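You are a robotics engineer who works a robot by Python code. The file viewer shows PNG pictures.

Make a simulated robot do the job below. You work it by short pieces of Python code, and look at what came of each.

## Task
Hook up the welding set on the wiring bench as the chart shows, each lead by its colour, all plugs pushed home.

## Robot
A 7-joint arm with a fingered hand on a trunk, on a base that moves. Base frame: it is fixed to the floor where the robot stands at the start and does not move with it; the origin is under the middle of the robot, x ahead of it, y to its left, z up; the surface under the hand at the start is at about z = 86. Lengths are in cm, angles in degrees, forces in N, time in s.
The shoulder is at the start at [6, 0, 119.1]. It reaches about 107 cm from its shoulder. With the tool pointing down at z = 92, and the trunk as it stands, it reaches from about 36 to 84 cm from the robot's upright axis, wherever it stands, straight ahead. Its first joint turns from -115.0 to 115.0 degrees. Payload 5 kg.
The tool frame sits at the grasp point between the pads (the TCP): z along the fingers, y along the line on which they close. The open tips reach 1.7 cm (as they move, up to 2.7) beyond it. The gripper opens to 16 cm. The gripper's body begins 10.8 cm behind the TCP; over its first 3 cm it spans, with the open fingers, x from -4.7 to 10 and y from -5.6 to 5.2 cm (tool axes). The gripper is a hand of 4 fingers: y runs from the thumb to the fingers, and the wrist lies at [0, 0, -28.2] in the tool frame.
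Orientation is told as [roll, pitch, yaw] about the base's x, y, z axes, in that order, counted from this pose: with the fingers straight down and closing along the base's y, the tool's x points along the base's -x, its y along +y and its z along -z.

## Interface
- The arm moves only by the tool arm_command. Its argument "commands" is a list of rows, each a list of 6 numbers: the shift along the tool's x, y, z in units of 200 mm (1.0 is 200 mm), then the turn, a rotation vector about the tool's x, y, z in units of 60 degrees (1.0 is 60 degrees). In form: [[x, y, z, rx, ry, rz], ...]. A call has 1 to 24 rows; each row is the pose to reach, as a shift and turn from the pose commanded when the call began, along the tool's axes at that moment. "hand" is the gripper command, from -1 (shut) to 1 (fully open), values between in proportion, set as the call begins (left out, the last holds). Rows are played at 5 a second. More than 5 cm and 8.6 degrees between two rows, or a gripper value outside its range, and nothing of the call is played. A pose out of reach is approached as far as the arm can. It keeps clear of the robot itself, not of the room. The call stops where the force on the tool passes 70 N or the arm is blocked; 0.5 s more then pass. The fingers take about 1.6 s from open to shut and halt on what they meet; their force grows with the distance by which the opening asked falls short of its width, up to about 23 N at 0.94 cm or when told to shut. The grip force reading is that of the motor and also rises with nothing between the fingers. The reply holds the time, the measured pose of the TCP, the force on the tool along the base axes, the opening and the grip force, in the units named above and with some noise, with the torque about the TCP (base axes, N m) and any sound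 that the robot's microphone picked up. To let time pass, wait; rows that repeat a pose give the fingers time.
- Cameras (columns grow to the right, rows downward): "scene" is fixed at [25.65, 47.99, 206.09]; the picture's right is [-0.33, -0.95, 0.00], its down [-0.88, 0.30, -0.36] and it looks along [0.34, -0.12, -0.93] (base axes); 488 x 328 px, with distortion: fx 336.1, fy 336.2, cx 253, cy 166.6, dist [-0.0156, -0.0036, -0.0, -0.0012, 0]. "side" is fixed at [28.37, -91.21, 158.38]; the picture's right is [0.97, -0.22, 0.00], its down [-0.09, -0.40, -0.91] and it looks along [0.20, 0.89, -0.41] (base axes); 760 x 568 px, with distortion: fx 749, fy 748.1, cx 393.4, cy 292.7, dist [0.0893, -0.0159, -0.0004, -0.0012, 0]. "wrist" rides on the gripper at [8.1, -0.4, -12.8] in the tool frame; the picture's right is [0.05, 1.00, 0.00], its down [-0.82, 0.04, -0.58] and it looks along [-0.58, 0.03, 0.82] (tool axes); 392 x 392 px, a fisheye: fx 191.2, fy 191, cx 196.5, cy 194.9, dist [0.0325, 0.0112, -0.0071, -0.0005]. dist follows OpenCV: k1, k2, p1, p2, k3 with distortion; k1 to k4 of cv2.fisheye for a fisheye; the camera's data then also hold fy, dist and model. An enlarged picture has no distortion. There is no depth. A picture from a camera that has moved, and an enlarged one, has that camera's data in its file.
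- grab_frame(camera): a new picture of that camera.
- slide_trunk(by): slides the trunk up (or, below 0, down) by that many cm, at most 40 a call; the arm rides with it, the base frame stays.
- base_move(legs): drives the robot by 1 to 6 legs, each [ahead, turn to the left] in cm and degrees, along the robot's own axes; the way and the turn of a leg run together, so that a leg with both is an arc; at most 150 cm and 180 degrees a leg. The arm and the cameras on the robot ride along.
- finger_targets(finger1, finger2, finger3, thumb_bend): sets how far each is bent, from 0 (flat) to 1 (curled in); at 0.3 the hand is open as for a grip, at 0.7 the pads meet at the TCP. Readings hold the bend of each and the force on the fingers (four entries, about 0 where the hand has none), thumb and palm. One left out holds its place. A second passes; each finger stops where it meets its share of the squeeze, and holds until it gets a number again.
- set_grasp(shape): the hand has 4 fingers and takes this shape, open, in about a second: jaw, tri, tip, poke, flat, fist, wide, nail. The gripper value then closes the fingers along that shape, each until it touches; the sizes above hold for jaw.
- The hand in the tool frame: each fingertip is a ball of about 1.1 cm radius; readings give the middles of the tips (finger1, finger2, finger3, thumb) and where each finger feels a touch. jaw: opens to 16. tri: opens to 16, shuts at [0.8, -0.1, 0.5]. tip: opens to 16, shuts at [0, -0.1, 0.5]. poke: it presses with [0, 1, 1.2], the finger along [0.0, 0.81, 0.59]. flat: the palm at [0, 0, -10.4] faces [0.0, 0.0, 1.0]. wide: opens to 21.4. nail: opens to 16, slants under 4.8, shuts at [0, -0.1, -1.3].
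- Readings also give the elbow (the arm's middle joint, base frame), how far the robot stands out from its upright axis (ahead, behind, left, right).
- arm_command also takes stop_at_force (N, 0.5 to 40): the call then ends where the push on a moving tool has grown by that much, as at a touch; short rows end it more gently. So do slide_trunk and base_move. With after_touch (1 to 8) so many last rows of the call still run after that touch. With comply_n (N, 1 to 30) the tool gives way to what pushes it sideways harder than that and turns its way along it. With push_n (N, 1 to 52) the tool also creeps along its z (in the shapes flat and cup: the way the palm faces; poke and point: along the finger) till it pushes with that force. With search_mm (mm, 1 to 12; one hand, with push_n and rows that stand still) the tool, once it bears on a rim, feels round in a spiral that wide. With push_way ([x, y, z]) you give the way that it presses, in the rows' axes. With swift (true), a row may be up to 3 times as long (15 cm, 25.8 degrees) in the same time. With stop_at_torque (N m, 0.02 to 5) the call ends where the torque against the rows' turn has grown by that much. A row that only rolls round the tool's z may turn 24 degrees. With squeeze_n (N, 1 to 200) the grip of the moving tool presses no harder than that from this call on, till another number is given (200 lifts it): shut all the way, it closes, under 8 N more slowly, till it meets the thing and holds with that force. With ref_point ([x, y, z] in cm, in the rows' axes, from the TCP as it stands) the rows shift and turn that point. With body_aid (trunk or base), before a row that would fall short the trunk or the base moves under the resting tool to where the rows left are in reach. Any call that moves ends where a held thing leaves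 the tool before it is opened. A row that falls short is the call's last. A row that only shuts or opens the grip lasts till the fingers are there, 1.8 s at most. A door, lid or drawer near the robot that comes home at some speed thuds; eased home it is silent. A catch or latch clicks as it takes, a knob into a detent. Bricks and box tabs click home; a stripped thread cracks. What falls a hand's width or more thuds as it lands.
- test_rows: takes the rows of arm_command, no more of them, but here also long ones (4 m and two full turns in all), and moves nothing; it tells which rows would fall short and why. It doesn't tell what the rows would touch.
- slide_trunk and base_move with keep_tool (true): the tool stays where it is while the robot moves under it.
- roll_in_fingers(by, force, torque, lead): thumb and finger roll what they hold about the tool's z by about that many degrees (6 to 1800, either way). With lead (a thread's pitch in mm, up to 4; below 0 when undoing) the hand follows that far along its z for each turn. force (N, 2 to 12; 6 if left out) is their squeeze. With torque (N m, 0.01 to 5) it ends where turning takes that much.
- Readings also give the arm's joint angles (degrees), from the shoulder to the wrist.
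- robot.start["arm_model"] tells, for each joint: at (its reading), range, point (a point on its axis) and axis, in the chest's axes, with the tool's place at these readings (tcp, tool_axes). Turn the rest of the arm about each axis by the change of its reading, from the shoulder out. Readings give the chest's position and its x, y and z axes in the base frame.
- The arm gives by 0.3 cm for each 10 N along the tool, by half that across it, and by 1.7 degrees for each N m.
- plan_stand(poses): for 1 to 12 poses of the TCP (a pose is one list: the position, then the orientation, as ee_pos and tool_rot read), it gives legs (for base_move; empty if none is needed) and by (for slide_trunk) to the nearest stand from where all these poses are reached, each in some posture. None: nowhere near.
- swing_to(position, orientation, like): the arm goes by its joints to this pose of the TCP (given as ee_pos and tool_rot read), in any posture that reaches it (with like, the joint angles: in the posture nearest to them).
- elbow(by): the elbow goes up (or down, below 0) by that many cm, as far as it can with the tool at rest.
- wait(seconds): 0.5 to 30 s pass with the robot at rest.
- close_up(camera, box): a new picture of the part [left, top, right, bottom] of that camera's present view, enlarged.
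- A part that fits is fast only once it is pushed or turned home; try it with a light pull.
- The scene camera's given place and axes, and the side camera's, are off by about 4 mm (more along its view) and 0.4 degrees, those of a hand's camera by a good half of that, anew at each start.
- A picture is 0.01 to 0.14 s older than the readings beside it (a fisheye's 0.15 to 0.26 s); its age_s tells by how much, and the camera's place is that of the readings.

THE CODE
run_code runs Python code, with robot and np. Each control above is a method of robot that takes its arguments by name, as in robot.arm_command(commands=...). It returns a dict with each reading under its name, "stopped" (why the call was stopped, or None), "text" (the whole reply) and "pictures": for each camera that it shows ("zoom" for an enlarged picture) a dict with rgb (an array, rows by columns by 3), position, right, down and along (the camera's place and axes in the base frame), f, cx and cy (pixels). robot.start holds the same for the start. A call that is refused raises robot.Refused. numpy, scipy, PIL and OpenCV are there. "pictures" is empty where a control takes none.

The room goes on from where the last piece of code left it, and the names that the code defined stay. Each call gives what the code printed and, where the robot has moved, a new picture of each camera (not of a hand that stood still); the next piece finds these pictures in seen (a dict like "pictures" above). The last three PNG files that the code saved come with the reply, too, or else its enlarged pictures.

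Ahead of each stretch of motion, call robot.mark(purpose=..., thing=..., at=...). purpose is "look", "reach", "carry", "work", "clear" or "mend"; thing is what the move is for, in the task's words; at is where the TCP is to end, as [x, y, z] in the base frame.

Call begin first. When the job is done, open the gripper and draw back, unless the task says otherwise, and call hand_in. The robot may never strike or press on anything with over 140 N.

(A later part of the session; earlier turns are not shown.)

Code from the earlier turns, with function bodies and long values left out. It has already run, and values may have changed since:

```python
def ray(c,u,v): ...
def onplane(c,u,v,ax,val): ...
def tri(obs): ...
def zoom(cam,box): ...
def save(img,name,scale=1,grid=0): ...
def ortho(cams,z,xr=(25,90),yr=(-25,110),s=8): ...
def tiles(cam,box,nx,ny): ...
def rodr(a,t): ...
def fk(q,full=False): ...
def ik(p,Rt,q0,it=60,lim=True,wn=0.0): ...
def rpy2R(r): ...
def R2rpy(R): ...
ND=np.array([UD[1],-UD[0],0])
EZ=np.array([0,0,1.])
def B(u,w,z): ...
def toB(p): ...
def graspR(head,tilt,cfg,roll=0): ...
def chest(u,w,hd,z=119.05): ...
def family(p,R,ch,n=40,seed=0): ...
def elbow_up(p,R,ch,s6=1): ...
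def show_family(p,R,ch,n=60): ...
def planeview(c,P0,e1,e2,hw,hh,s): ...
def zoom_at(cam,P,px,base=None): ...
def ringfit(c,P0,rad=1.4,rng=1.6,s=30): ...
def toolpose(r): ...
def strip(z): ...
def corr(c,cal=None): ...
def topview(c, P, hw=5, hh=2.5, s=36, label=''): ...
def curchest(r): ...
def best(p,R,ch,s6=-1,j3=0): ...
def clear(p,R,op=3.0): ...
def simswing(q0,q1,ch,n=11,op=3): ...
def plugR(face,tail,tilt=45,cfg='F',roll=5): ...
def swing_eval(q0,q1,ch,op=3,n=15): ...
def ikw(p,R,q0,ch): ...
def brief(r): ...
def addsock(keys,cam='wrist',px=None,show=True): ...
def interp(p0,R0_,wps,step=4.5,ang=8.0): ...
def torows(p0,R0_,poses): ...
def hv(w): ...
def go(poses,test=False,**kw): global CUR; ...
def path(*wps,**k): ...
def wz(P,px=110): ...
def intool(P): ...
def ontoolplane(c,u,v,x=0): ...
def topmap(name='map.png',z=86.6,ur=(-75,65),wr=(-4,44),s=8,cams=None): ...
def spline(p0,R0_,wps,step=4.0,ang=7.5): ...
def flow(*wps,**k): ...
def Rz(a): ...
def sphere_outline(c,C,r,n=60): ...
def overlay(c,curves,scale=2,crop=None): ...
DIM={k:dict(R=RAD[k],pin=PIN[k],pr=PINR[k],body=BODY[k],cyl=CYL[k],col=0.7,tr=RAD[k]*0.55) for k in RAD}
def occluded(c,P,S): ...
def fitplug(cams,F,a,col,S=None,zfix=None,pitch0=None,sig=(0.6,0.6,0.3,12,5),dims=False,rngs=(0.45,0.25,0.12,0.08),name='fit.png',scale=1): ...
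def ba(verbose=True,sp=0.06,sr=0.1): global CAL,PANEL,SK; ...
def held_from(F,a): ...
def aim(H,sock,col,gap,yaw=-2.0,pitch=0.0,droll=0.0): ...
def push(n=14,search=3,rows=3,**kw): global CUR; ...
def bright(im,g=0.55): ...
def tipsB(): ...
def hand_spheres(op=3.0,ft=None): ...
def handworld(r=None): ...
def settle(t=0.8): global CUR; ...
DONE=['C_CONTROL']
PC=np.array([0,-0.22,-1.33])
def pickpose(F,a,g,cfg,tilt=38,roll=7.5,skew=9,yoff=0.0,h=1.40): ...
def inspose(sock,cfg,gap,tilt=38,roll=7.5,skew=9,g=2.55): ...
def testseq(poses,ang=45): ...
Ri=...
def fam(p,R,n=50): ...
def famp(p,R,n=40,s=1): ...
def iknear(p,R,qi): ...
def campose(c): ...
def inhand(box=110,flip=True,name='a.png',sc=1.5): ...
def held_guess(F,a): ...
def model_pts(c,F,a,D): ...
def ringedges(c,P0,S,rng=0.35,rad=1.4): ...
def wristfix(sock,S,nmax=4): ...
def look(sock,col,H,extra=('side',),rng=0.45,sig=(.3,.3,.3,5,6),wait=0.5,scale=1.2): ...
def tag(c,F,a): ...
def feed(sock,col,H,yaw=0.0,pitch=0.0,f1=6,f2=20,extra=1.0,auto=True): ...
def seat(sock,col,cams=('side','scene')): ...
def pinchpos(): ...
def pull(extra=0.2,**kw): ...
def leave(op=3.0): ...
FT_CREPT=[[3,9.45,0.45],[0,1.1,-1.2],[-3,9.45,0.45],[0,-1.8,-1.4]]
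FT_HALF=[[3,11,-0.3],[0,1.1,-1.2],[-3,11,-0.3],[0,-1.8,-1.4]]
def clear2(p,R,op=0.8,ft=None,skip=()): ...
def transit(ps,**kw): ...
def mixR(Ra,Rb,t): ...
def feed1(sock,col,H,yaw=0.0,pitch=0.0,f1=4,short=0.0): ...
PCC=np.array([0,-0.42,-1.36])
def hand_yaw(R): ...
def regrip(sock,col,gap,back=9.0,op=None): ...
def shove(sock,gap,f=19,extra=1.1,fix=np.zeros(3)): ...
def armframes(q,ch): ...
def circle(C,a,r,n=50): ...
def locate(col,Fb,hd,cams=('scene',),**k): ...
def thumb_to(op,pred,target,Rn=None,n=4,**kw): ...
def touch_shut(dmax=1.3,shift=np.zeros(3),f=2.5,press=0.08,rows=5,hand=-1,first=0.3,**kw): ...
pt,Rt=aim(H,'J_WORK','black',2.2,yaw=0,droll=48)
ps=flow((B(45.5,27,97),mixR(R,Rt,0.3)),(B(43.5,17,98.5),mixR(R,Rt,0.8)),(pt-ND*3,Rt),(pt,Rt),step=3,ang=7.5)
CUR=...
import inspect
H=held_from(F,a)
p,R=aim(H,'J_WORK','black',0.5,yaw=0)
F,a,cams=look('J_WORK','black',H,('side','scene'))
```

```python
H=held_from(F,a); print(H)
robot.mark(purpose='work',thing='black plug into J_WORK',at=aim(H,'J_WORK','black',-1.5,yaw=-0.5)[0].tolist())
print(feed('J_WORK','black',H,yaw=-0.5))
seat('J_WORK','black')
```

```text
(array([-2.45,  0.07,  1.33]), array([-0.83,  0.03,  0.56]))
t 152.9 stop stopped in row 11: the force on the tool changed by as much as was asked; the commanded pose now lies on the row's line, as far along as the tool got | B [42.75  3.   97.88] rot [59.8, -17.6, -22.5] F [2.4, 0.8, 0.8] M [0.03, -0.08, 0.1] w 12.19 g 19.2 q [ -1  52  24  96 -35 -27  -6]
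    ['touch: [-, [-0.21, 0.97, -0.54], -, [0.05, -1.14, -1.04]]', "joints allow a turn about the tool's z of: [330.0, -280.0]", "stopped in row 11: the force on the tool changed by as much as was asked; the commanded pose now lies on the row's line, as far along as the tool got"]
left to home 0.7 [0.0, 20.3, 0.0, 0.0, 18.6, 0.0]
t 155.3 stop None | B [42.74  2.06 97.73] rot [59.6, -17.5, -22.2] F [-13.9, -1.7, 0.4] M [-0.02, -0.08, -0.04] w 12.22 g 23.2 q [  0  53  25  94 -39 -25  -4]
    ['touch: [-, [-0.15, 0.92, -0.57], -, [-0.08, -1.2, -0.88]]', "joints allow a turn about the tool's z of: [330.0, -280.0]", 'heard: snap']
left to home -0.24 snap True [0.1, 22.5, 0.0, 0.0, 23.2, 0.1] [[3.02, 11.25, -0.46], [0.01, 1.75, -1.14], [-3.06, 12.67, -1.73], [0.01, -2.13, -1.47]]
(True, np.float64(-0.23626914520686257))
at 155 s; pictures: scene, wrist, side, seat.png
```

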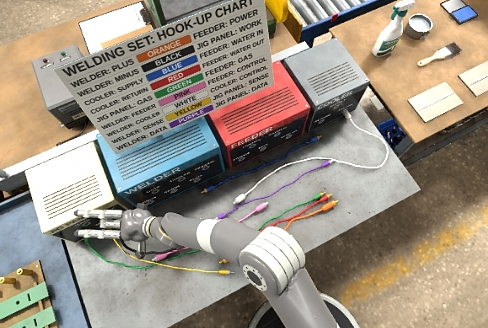

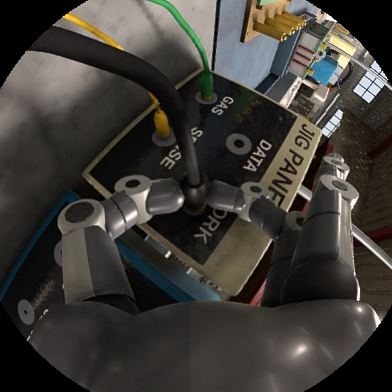

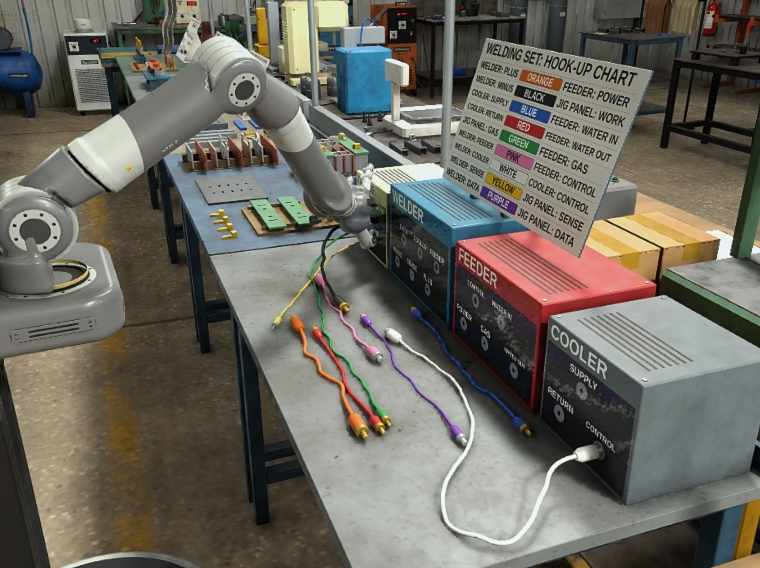

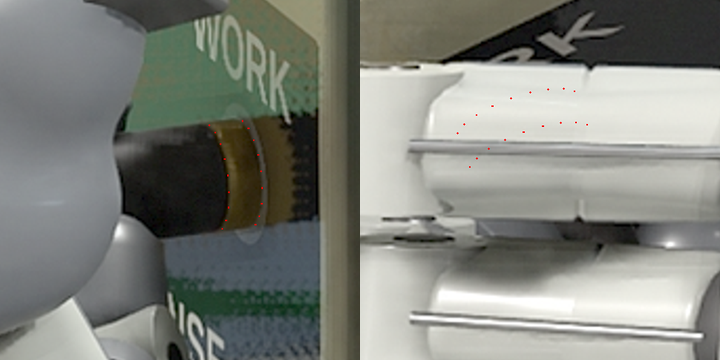

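```python
robot.mark(purpose='work',thing='light pull on black plug',at=(toolpose(CUR)[0]-ND*0.8).tolist())
pull(0.2)
seat('J_WORK','black',('side',))
DONE.append('J_WORK')
topmap(ur=(-50,65),s=11)
z=zoom_at('side',B(18,18,87),200); save(bright(z['rgb'],0.8),'a.png',1.2)
```

```text
t 156.4 stop None | B [42.71  2.12 97.74] rot [59.7, -17.5, -22.3] F [0.7, 1.0, -0.6] M [-0.01, -0.03, 0.06] w 12.22 g 19.7 q [  0  53  25  95 -38 -25  -5]
    ['mean force: [-0.53, 1.48, -0.26]', 'touch: [-, [-0.16, 0.91, -0.58], -, [-0.08, -1.16, -0.9]]', "joints allow a turn about the tool's z of: [330.0, -280.0]"]
pull: went [-0.03  0.06  0.01] [0.0, 20.3, 0.0, 0.0, 19.0, 0.0] [0.11, 0.72, 0.01, 0.56]
at 156 s; pictures: scene, wrist, side, seat.png, map.png, a.png
```

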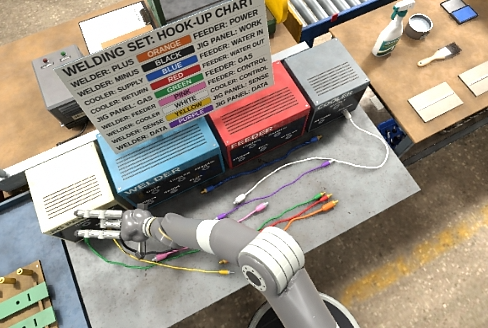

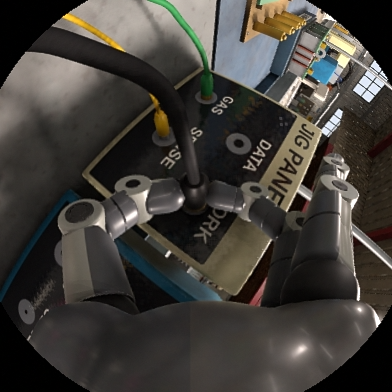

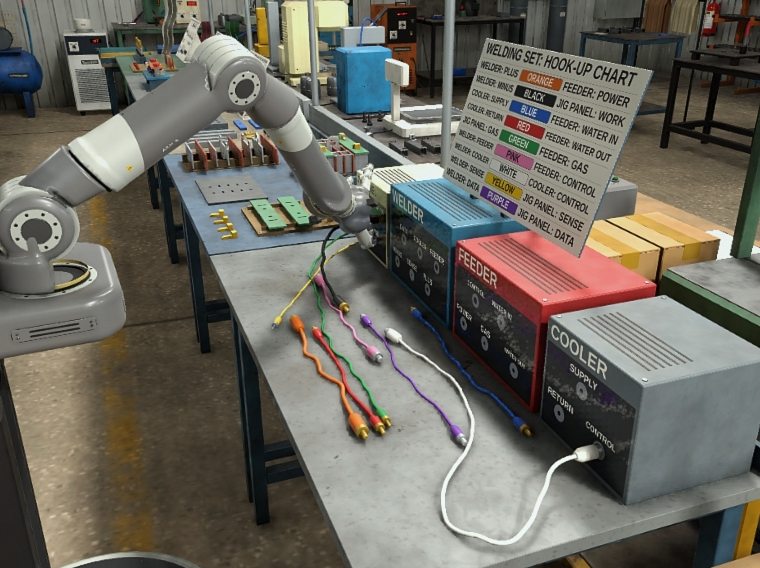

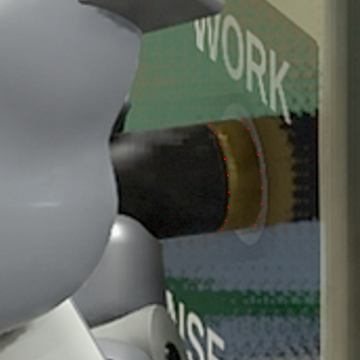

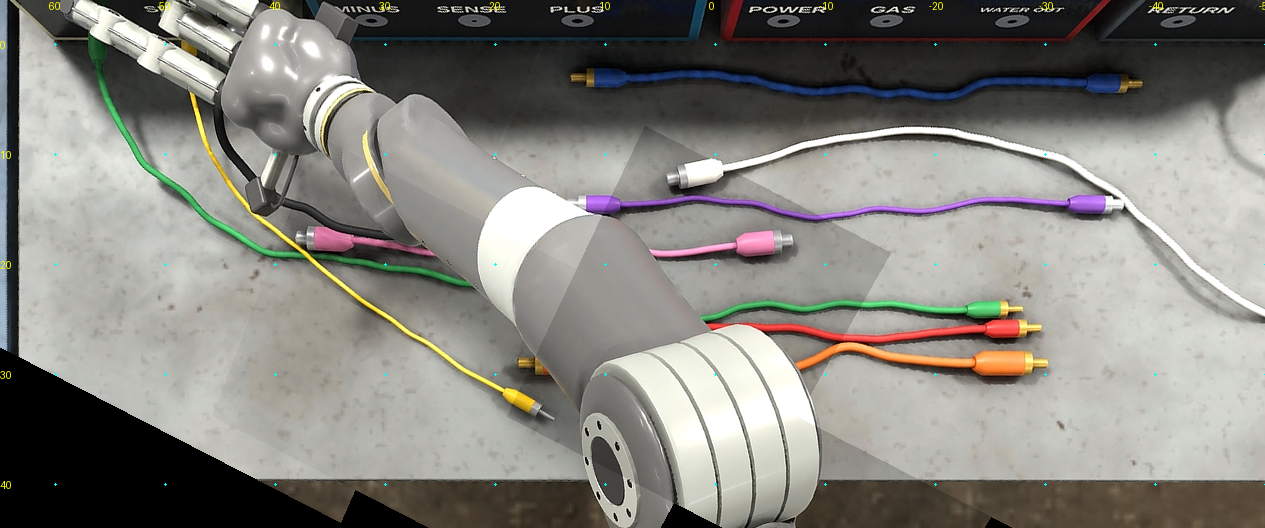

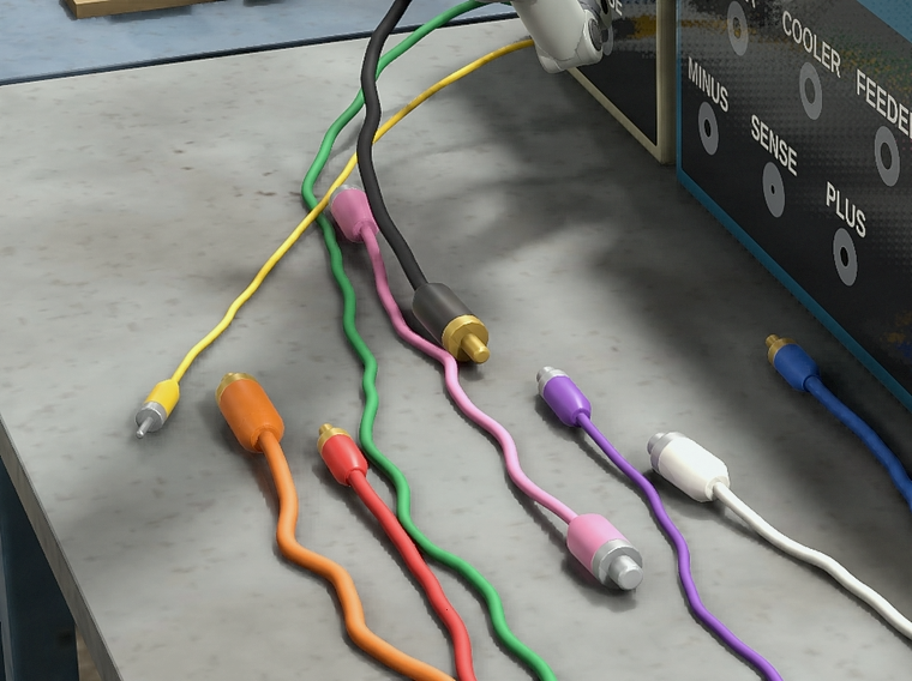

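```python
zc=corr(z)
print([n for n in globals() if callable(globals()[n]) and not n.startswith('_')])
def onplane(c,uv,zz):
    d=c['along']+c['right']*(uv[0]-c['cx'])/c['f']+c['down']*(uv[1]-c['cy'])/c['f']; d=np.array(d); t=(zz-c['position'][2])/d[2]; return toB(np.array(c['position'])+d*t)
for nm,uv,zz in [('blackface',(467,338),87.1),('blackrear',(425,292),87.1),('pink',(378,268),86.35),('pink',(392,308),86.35),('pink',(408,337),86.35),('pink',(425,348),86.35),('pink',(447,360),86.35),('pink',(453,390),86.35),('green',(352,335),86.3),('green',(370,365),86.3)]:
    print(nm,onplane(zc,np.array(uv)/1.2,zz))
```

```text
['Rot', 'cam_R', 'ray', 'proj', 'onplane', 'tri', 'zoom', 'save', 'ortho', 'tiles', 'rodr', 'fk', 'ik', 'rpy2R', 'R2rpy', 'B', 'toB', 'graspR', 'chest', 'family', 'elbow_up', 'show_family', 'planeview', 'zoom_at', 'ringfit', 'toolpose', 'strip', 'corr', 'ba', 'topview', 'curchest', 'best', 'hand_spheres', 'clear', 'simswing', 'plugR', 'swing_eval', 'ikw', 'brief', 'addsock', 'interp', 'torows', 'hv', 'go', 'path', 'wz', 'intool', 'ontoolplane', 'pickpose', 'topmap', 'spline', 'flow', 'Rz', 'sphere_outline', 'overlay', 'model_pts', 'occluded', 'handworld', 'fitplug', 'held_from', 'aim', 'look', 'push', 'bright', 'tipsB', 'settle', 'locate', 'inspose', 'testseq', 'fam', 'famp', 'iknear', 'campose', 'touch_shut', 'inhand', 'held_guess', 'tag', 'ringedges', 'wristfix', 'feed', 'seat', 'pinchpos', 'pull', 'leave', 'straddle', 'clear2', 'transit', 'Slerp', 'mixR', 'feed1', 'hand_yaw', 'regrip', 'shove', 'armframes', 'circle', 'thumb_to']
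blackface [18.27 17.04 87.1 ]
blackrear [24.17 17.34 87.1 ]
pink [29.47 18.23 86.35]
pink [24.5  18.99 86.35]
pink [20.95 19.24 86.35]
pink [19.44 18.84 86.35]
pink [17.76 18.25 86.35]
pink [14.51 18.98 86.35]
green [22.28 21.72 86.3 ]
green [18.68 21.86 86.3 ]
at 156 s; pictures: none, as the robot has not moved
```

```python
onplaneB=onplane
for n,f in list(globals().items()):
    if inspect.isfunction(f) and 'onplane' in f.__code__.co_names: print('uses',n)
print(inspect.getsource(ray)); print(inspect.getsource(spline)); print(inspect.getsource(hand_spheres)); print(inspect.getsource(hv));print(PC,PCC,FT_CREPT,FT_HALF)
F,a=locate('black',(18.27,17.04),-87,cams=('side',))
```

```text
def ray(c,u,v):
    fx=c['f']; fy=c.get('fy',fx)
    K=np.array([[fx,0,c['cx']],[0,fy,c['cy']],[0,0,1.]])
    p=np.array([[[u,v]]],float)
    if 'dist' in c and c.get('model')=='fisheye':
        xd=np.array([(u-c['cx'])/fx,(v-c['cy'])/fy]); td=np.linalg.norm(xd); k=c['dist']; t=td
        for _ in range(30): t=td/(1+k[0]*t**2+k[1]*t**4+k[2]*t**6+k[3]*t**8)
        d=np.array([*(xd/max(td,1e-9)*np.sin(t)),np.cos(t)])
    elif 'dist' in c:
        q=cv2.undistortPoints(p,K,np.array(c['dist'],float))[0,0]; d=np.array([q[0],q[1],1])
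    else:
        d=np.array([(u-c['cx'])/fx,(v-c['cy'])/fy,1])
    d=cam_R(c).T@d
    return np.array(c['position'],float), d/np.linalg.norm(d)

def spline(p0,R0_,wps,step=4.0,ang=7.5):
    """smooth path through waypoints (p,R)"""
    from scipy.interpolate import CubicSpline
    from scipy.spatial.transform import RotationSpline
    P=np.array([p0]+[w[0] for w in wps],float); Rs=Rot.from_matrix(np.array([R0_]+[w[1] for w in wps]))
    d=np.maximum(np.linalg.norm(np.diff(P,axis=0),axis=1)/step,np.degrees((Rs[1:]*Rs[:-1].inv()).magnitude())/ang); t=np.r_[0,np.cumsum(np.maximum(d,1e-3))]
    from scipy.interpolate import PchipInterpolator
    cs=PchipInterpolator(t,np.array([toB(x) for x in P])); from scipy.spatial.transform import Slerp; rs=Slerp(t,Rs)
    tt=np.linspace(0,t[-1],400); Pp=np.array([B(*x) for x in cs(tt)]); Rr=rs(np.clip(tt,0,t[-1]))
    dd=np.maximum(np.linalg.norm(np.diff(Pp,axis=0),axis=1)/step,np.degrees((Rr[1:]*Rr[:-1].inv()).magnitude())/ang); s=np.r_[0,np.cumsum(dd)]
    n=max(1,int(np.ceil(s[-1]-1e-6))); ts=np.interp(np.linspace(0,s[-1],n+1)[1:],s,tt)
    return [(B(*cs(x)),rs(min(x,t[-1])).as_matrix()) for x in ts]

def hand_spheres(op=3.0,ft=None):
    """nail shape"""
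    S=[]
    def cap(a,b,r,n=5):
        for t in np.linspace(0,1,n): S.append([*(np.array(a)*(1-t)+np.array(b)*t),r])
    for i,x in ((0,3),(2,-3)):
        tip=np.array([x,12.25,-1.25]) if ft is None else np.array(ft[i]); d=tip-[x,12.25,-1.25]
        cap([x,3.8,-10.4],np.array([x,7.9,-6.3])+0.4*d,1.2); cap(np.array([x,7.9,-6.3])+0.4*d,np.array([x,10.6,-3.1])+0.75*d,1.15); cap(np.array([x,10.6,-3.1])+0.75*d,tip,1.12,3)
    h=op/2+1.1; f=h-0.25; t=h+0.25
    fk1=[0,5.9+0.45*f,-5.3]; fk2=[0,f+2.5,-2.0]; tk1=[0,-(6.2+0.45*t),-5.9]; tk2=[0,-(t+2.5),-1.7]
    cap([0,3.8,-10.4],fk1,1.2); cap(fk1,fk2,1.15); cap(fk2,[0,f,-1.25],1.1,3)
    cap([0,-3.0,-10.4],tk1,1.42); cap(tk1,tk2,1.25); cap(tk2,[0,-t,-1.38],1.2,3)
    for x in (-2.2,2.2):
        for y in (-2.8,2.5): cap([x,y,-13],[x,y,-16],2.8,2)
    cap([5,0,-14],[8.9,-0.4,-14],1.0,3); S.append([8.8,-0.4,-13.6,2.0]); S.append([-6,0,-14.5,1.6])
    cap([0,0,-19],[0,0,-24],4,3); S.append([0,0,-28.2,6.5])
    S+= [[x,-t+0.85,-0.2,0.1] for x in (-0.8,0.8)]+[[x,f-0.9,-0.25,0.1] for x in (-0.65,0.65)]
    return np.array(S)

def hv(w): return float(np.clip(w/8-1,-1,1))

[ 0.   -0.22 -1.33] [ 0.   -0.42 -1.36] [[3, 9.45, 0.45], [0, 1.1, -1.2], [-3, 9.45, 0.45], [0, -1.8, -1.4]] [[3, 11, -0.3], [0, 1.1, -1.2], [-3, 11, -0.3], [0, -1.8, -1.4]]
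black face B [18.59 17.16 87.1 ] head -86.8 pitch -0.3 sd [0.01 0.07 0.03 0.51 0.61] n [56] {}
at 156 s; pictures: fit.png
```

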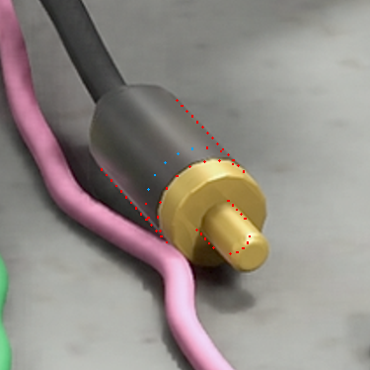

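```python
def onplane(c,u,v,z):
    o,d=ray(c,u,v); return o+d*(z-o[2])/d[2]
F,a=locate('black',(18.3,17.04),-87,cams=('side',),zfix=None,sig=(.4,.4,.15,8,6))
pp,Rp=pickpose(F,a,3.3,'F',skew=0); print(toB(pp),R2rpy(Rp),clear2(pp,Rp,3.6))
p,R=toolpose(CUR); ch=curchest(); print(CUR['joint angles'])
hov=pp-Rp[:,2]*3+EZ*4
wps=[(p-R[:,2]*3.0,R),(p-R[:,2]*7-ND*3+EZ*1.5,mixR(R,Rp,0.12)),(B(29,14,103),mixR(R,Rp,0.6)),(hov,Rp)]
ps=flow(*wps); print(len(ps)); print(go(ps,test=True))
for q in ps: print(toB(q[0]),clear2(*q,3.6))
fam(hov,Rp)
pi,Ri=inspose('W_MINUS','F',2,skew=0,g=3.3); fam(pi,Ri)
```

```text
black face B [18.51 17.24 87.19] head -83.1 pitch -5.4 sd [0.05 0.32 0.15 1.71 2.35] n [56] {}
[20.91 17.89 86.65] [  9.48  37.62 111.17] {'table': -0.08, 'panel': 9.26, 'plug': (9, ''), 'cord': (7.7, 'J_WORK')}
Traceback (most recent call last):
  File "code98", line 6, in <module>
    p,R=toolpose(CUR); ch=curchest(); print(CUR['joint angles'])
                          ~~~~~~~~^^
TypeError: curchest() missing 1 required positional argument: 'r'
at 156 s; pictures: fit.png
```

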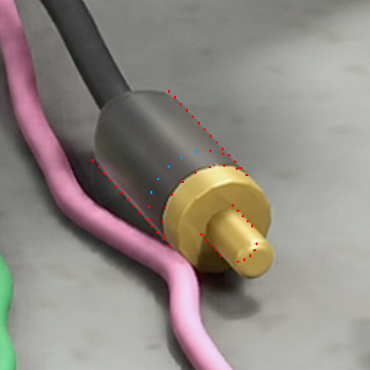

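```python
F=B(18.0,17.1,87.1); a=Rz(-86)@ND
pp,Rp=pickpose(F,a,3.3,'F',skew=0); print(toB(pp),R2rpy(Rp),clear2(pp,Rp,3.6))
p,R=toolpose(CUR); ch=curchest(CUR); print(CUR['joint angles'])
hov=pp-Rp[:,2]*2+EZ*3
wps=[(p-R[:,2]*3.0,R),(p-R[:,2]*7-ND*3+EZ*1.5,mixR(R,Rp,0.12)),(B(29,15,101),mixR(R,Rp,0.65)),(hov,Rp)]
ps=flow(*wps); print(len(ps)); print(go(ps,test=True))
for q in ps: print(toB(q[0]),clear2(*q,3.6))
fam(hov,Rp)
pi,Ri=inspose('W_MINUS','F',2,skew=0,g=3.3); fam(pi,Ri)
```

```text
[20.45 17.63 86.65] [  9.48  37.62 108.22] {'table': -0.08, 'panel': 8.77, 'plug': (9, ''), 'cord': (7.2, 'J_WORK')}
[-0.2, 52.9, 24.9, 94.6, -37.8, -25.3, -4.6]
21
every row is in reach
fingertips at the last pose, as now bent (base frame): [[40.4, 56.8, 95.2], [48.9, 61.5, 92.6], [37.6, 61.8, 92.6], [52.6, 62.6, 92.4]]
[40.34  4.38 99.6 ] {'table': 8.6, 'panel': 3.82, 'plug': (2.3, 'J_WORK'), 'cord': (2.7, 'J_WORK')}
[ 39.15   6.9  101.44] {'table': 10.81, 'panel': 6.6, 'plug': (5.2, 'J_WORK'), 'cord': (4.7, 'J_WORK')}
[ 38.24   8.89 102.57] {'table': 12.33, 'panel': 8.31, 'plug': (7.3, 'J_WORK'), 'cord': (6.4, 'J_WORK')}
[ 37.28   9.88 102.6 ] {'table': 12.76, 'panel': 8.81, 'plug': (8.5, 'J_WORK'), 'cord': (7.4, 'J_WORK')}
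[ 36.38  10.71 102.56] {'table': 13.13, 'panel': 9.12, 'plug': (9, ''), 'cord': (8.1, 'J_WORK')}
[ 35.52  11.42 102.49] {'table': 13.47, 'panel': 9.3, 'plug': (9, ''), 'cord': (8.6, 'J_WORK')}
[ 34.7   12.03 102.39] {'table': 13.77, 'panel': 8.94, 'plug': (9, ''), 'cord': (9, '')}
[ 33.9   12.57 102.27] {'table': 14.03, 'panel': 8.53, 'plug': (9, ''), 'cord': (9, '')}
[ 33.12  13.04 102.12] {'table': 14.25, 'panel': 8.08, 'plug': (9, ''), 'cord': (9, '')}
[ 32.33  13.46 101.94] {'table': 14.41, 'panel': 7.65, 'plug': (9, ''), 'cord': (9, '')}
[ 31.52  13.85 101.73] {'table': 14.51, 'panel': 7.25, 'plug': (9, ''), 'cord': (9, '')}
[ 30.7   14.24 101.51] {'table': 14.56, 'panel': 6.91, 'plug': (9, ''), 'cord': (9, '')}
[ 29.83  14.63 101.25] {'table': 14.53, 'panel': 6.67, 'plug': (9, ''), 'cord': (9, '')}
[ 28.92  15.04 100.97] {'table': 14.44, 'panel': 6.56, 'plug': (9, ''), 'cord': (9, '')}
[ 27.97  15.45 100.42] {'table': 14.03, 'panel': 6.55, 'plug': (9, ''), 'cord': (9, '')}
[26.98 15.84 99.47] {'table': 13.07, 'panel': 6.65, 'plug': (9, ''), 'cord': (9, '')}
[25.97 16.22 98.19] {'table': 11.75, 'panel': 6.85, 'plug': (9, ''), 'cord': (9, '')}
[24.93 16.57 96.65] {'table': 10.16, 'panel': 7.15, 'plug': (9, ''), 'cord': (9, '')}
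[23.87 16.91 94.93] {'table': 8.37, 'panel': 7.55, 'plug': (9, ''), 'cord': (9, '')}
[22.79 17.22 93.09] {'table': 6.45, 'panel': 8.05, 'plug': (9, ''), 'cord': (8.7, 'J_WORK')}
[21.69 17.51 91.22] {'table': 4.48, 'panel': 8.66, 'plug': (9, ''), 'cord': (8.2, 'J_WORK')}
   [-85, 72, 19, 105, 140] [-46, 72, -15, 87, 170] [8, 72, -65, 96, -165] [26, 72, -83, 104, -162] [49, 72, -109, 120, -164]
   [-69, 72, -116, -95, 30] [-30, 72, -159, -87, 50] [28, 72, 162, -105, 84] [42, 72, 155, -115, 93] [62, 72, 150, -133, 108]
   [-66, 92, 71, 32, 63] [-48, 92, 43, 17, 85] [-23, 92, -46, 15, 160] [40, 92, -115, 57, 171] [59, 92, -132, 73, 161]
   [-69, 92, -88, -35, -101] [-30, 92, 163, -13, -31] [-17, 92, 130, -19, -3] [31, 92, 98, -49, 20] [61, 92, 88, -75, 22]
at 156 s; pictures: scene, wrist, side
```

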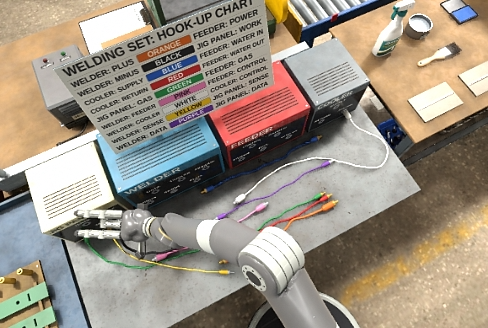

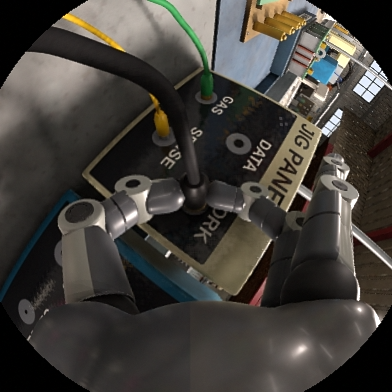

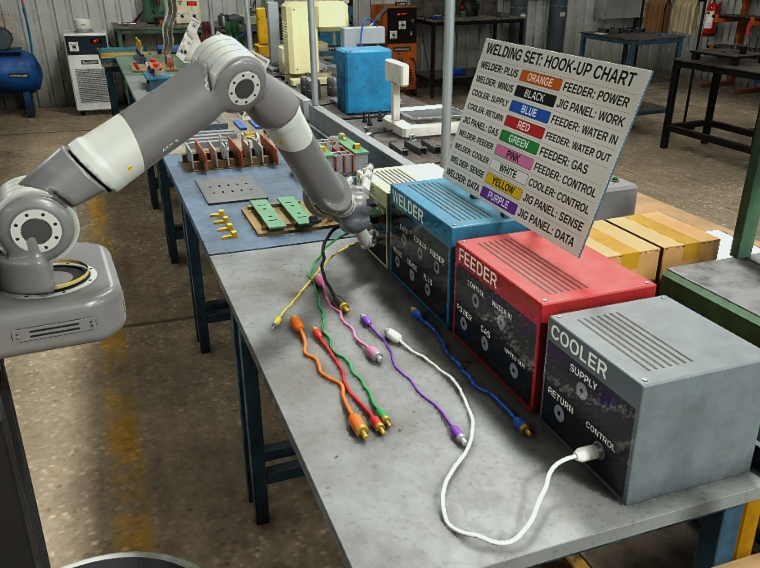

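```python
print([ (j['range']) for j in robot.start['arm_model']['joints']] if 'joints' in robot.start['arm_model'] else robot.start['arm_model'].keys())
print(testseq(wps+[(pp,Rp),(pp+EZ*6,Rp),(pi-ND*3+EZ*1,Ri),(pi+ND*3.5,Ri)]))
def track(poses,q=None,every=3):
    q=np.array(CUR['joint angles'] if q is None else q,float); ch=curchest(CUR)
    for i,(p_,R_) in enumerate(poses):
        q,e=ikw(p_,R_,q,ch)
        if i%every==0 or i==len(poses)-1: print(i,toB(p_),np.round(q).astype(int),round(float(e),2))
    return q
q=track(interp(*toolpose(CUR),wps+[(pp,Rp),(pp+EZ*6,Rp),(pi-ND*3+EZ*1,Ri),(pi+ND*3.5,Ri)],step=2,ang=4),every=5)
print(clear2(pi+ND*3.5,Ri,2.2,FT_HALF))
```

```text
dict_keys(['at', 'range', 'point', 'axis', 'slides', 'tcp', 'tool_axes'])
('every row is in reach\n', 11)
0 [41.71  2.97 98.46] [  1  51  25  97 -38 -26  -4] 0.0
5 [ 38.59   8.06 101.92] [ 16  47  41 102 -93 -11  27] 0.01
10 [ 36.24  10.29 102.29] [   1   39   18   95 -123  -36   66] 0.0
15 [ 33.98  11.76 101.88] [  -6   41   11   85 -136  -55   77] 0.0
20 [ 31.72  13.23 101.48] [ -11   44    8   76 -145  -73   82] 0.0
25 [ 29.45  14.71 101.08] [ -16   47    6   69 -152  -87   83] 0.0
30 [26.91 15.72 98.2 ] [ -20   52    4   66 -160  -94   79] 0.0
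35 [24.3  16.61 94.71] [ -30   56   -7   67 -164  -94   69] 0.0
40 [21.69 17.51 91.22] [ -44   61  -25   72 -164  -87   54] 0.0
45 [20.45 17.63 90.65] [ -45   61  -27   74 -164  -85   51] 0.0
50 [22.22 15.7  92.46] [ -54   61  -37   79 -163  -74   33] 0.0
55 [24.44 13.29 92.22] [ -63   62  -46   85 -163  -57   10] 0.0
60 [26.66 10.88 91.98] [ -67   62  -50   91 -163  -38  -15] 0.0
65 [28.88  8.47 91.73] [ -65   58  -47   96 -163  -20  -42] 0.0
70 [30.21  3.77 91.09] [ -55   57  -39   92 -163  -13  -60] 0.0
72 [30.21  0.52 90.59] [ -51   60  -38   85 -162  -16  -61] 0.0
{'table': 3.31, 'panel': -2.33, 'plug': (3.4, 'J_WORK'), 'cord': (4.1, 'J_WORK')}
at 156 s; pictures: scene, wrist, side
```

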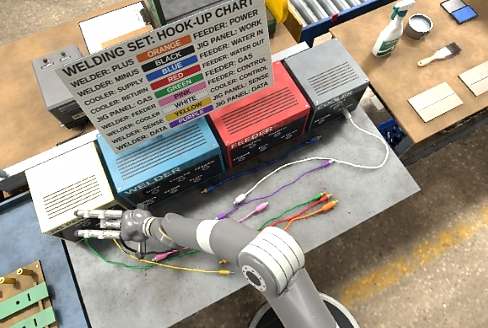

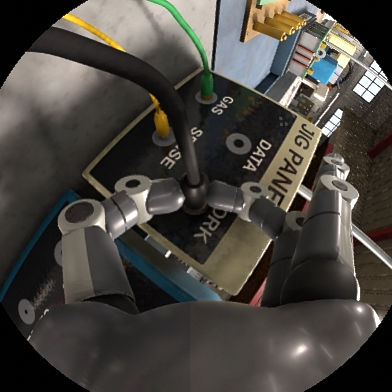

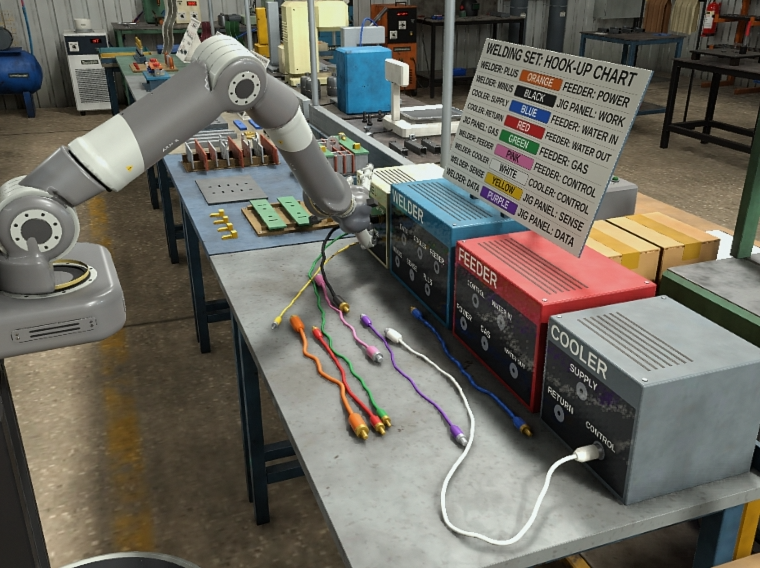

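```python
print(robot.start['arm_model']['range'])
pp,Rp=pickpose(F,a,3.5,'F',skew=9); hov=pp-Rp[:,2]*2+EZ*3
pi,Ri=inspose('W_MINUS','F',2,skew=9,g=3.5); print(clear2(pi+ND*2,Ri,2.2,FT_HALF))
fam(hov,Rp); fam(pi,Ri)
p1,R1=p-R[:,2]*7-ND*3+EZ*1.5,mixR(R,Rp,0.0)
q1=track(interp(p,R,[(p1,R1)],step=2),every=9)
for qi in ([-30,55,0,72,-60,90,-165],[-30,55,0,72,-60,90,195],[0,55,30,72,160,-105,84],[-30,55,-10,72,-160,-90,60],[-30,55,-40,72,-20,90,170]):
    q2,e=iknear(hov,Rp,np.array(qi,float)); print(np.round(q2),e,swing_eval(q1,q2,ch))
    track(interp(hov,Rp,[(pp,Rp),(pp+EZ*6,Rp),(pi-ND*3+EZ*1,Ri),(pi+ND*2,Ri)],step=2,ang=4),q=q2,every=8)
```

```text
[[-112.0, 112.0], [-18.0, 155.0], [-147.0, 147.0], [2.0, 147.0], [-164.0, 164.0], [-164.0, 164.0], [-172.0, 172.0]]
{'table': 3.31, 'panel': 1.12, 'plug': (3.2, 'J_WORK'), 'cord': (3.9, 'J_WORK')}
   [-92, 65, 18, 120, 138] [-45, 65, -16, 97, 172] [7, 65, -63, 103, -165] [26, 65, -82, 111, -162] [48, 65, -108, 125, -163]
   [-64, 65, -116, -103, 43] [-25, 65, -156, -96, 61] [39, 65, 163, -118, 98] [45, 65, 161, -123, 102] [59, 65, 157, -135, 113]
   [-69, 88, 57, 37, 84] [-44, 88, 6, 21, 125] [-22, 88, -46, 25, 163] [60, 88, -133, 82, 163] [71, 88, -146, 93, 155]
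   [-60, 88, -120, -29, -71] [-31, 88, 164, -22, -18] [-14, 88, 136, -29, 4] [31, 88, 106, -57, 26] [59, 88, 94, -81, 30]
0 [41.78  3.52 98.71] [  1  50  25  98 -37 -27  -5] 0.0
4 [ 38.05   9.12 102.61] [  5  40  26 112 -34 -31  -4] 0.0
[ -29.   62.   -0.   65.  -57.  100. -167.] 0.0 (array([-3.03,  4.1 , 15.1 ]), np.float64(10.1), np.float64(33.5), np.float64(-4.6))
0 [21.51 17.56 89.7 ] [ -28   63    0   66  -56   98 -166] 0.0
8 [21.99 16.34 92.51] [ -30   58    0   71  -59   93 -170] 0.0
16 [25.4  12.53 92.12] [ -17   56   26   81  -90   86 -172] 0.09
24 [28.81  8.72 91.73] [ -30   46    3   93  -81   47 -172] 3.94
30 [30.08  2.29 90.59] [ -14   51   21   90 -103   46 -172] 5.16
[-57.  78. -60.  65.  -3. 101. 162.] 0.0 (array([-7.55, -4.49,  6.5 ]), np.float64(17.2), np.float64(57.9), np.float64(-11.3))
0 [21.51 17.56 89.7 ] [-57  79 -60  66  -2  99 163] 0.02
8 [21.99 16.34 92.51] [-61  75 -61  71  -2  91 158] 0.0
16 [25.4  12.53 92.12] [-67  70 -58  81   2  62 148] 0.0
24 [28.81  8.72 91.73] [-66  62 -50  91   5  31 135] 0.0
30 [30.08  2.29 90.59] [-56  62 -42  84   3  23 125] 0.0
[  -9.   68.   39.   65.  163. -118.   98.] 0.0 (array([ 4.53, -7.91,  1.8 ]), np.float64(24.2), np.float64(68.1), np.float64(0.0))
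0 [21.51 17.56 89.7 ] [  -8   69   39   66  162 -116   98] 0.02
8 [21.99 16.34 92.51] [  -7   66   42   71  155 -115   90] 0.0
16 [25.4  12.53 92.12] [  -3   66   51   81  129 -106   70] 0.0
24 [28.81  8.72 91.73] [  6  68  59  91 104 -92  46] 0.0
30 [30.08  2.29 90.59] [  8  74  62  84  93 -83  27] 0.0
[ -40.   64.  -21.   65. -159.  -96.   63.] 0.0 (array([-1.56,  7.86, 18.6 ]), np.float64(17.9), np.float64(53.3), np.float64(-4.9))
0 [21.51 17.56 89.7 ] [ -40   65  -21   66 -160  -94   63] 0.02
8 [21.99 16.34 92.51] [ -46   61  -28   71 -163  -87   50] 0.0
16 [25.4  12.53 92.12] [ -61   63  -45   81 -163  -60   12] 0.0
24 [28.81  8.72 91.73] [ -65   61  -48   91 -164  -30  -27] 0.0
30 [30.08  2.29 90.59] [ -56   63  -43   84 -163  -23  -44] 0.0
[-53.  73. -50.  65. -12.  98. 169.] 0.0 (array([-5.88, -4.63,  6.4 ]), np.float64(14.6), np.float64(50.9), np.float64(-9.8))
0 [21.51 17.56 89.7 ] [-53  74 -50  66 -11  96 170] 0.02
8 [21.99 16.34 92.51] [-57  69 -50  71 -12  88 165] 0.0
16 [25.4  12.53 92.12] [-63  65 -47  81 -12  60 158] 0.0
24 [28.81  8.72 91.73] [-62  58 -42  91 -13  30 148] 0.0
30 [30.08  2.29 90.59] [-52  59 -35  84 -14  23 139] 0.0
at 156 s; pictures: none, as the robot has not moved
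```

```python
p,R=toolpose(CUR)
wps=[(p-R[:,2]*3.0,R),(p-R[:,2]*7-ND*3+EZ*1.5,mixR(R,Rp,0.12)),(B(29,15,101),mixR(R,Rp,0.65)),(hov,Rp)]
robot.mark(purpose='clear',thing='black plug in J_WORK',at=wps[0][0].tolist())
go([(p,R)]*2+interp(p,R,[(wps[0][0],R,1.5)]),hand=hv(3.7))
robot.mark(purpose='reach',thing='second black plug',at=hov.tolist())
transit(flow(*wps[1:]))
settle(0.3)
F,a=locate('black',(18.0,17.1),-86,cams=('scene','side','wrist'),zfix=None,sig=(.5,.5,.2,8,5))
```

```text
t 158.7 stop None | B [40.66  3.93 99.32] rot [59.7, -17.5, -22.4] F [-0.6, -0.2, 0.2] M [-0.02, 0.02, 0.02] w 3.7 g 0.1 q [  2  49  25 100 -37 -27  -4]
    ["joints allow a turn about the tool's z of: [330.0, -280.0]"]
t 163.4 stop None | B [21.93 17.32 91.35] rot [10.0, 37.6, 99.9] F [-0.1, -0.4, -0.6] M [0.01, 0.01, -0.05] w 3.7 g 0.0 q [  -8   68   39   65  -97  119 -163]
    ["joints allow a turn about the tool's z of: [340.0, -10.0]"]
black face B [17.88 17.11 87.07] head -82.1 pitch -6.3 sd [0.01 0.01 0.01 0.17 0.3 ] n [27, 61, 38] {}
at 163 s; pictures: scene, wrist, side, fit.png
```

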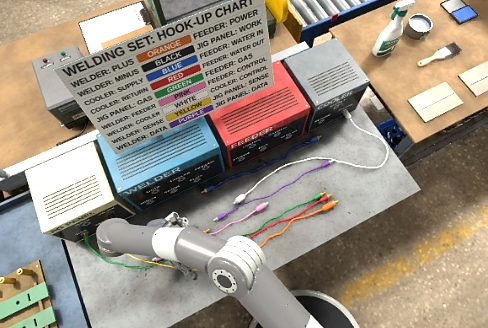

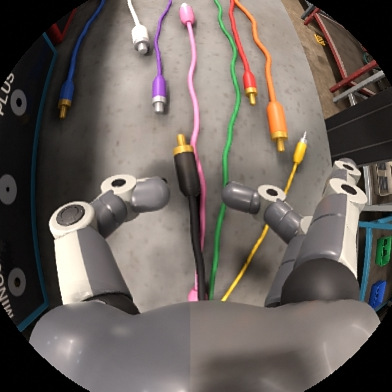

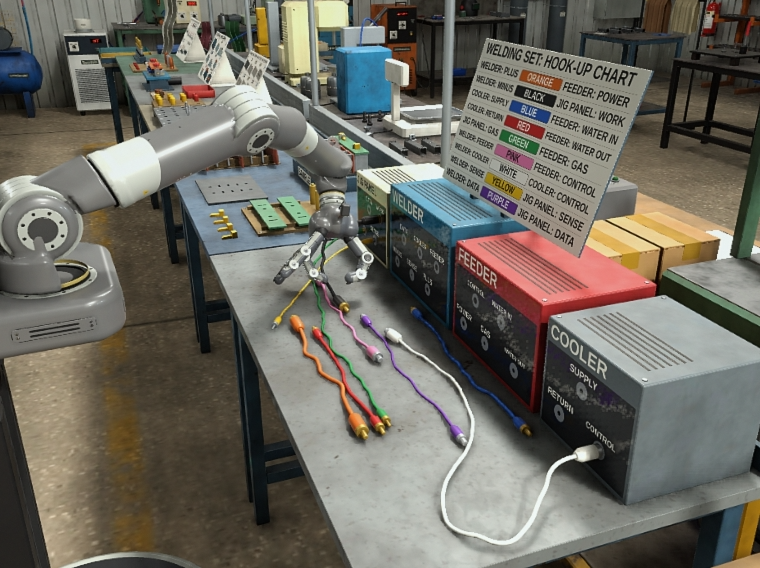

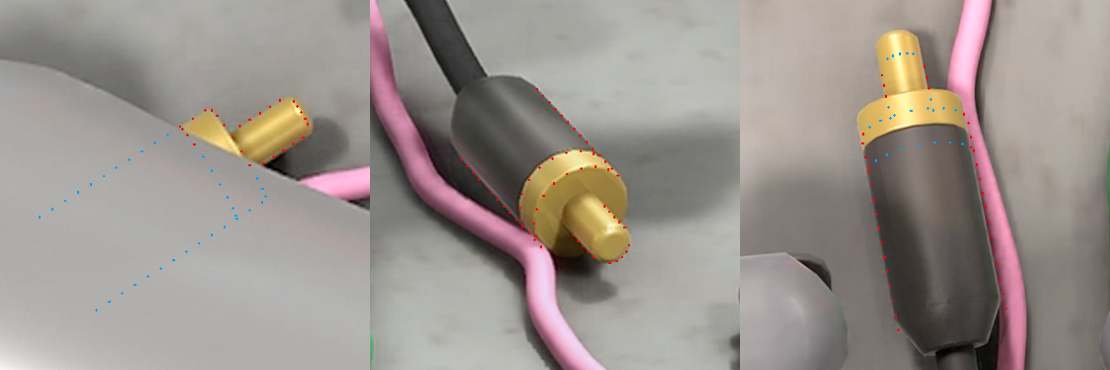

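```python
a0=a.copy(); a0[2]=0; a0/=np.linalg.norm(a0)
pp,Rp=pickpose(F,a0,3.4,'F',skew=9); print(toB(pp),R2rpy(Rp))
seq=[(pp,Rp),(pp+EZ*6,Rp),(pi-ND*3+EZ*1,Ri),(pi+ND*2,Ri)]
ps=interp(*toolpose(CUR),seq,step=4,ang=7.5); print(len(ps)); print(go(ps,test=True))
print(testseq(seq))
```

```text
[20.44 17.95 86.65] [  9.48  37.62 103.13]
17
would fall short: row 12, 13, 14, 15, 16, 17 (row 12: joint 7 at its end (1 is at the shoulder); short by 1.3 cm and 7.0 degrees; another posture of the arm reaches the last pose; with body_aid the robot looks for a place from which the rows are in reach)
fingertips at the last pose, as now bent (base frame): [[66.1, 60.1, 95.1], [63.9, 69.1, 92.0], [61.2, 59.4, 91.6], [63.8, 75.1, 91.4]]
('would fall short: row 4, 5 (row 4: joint 7 at its end (1 is at the shoulder); short by 5.5 cm and 32.0 degrees; another posture of the arm reaches the last pose; with body_aid the robot looks for a place from which the rows are in reach)\n', 5)
at 163 s; pictures: scene, wrist, side
```

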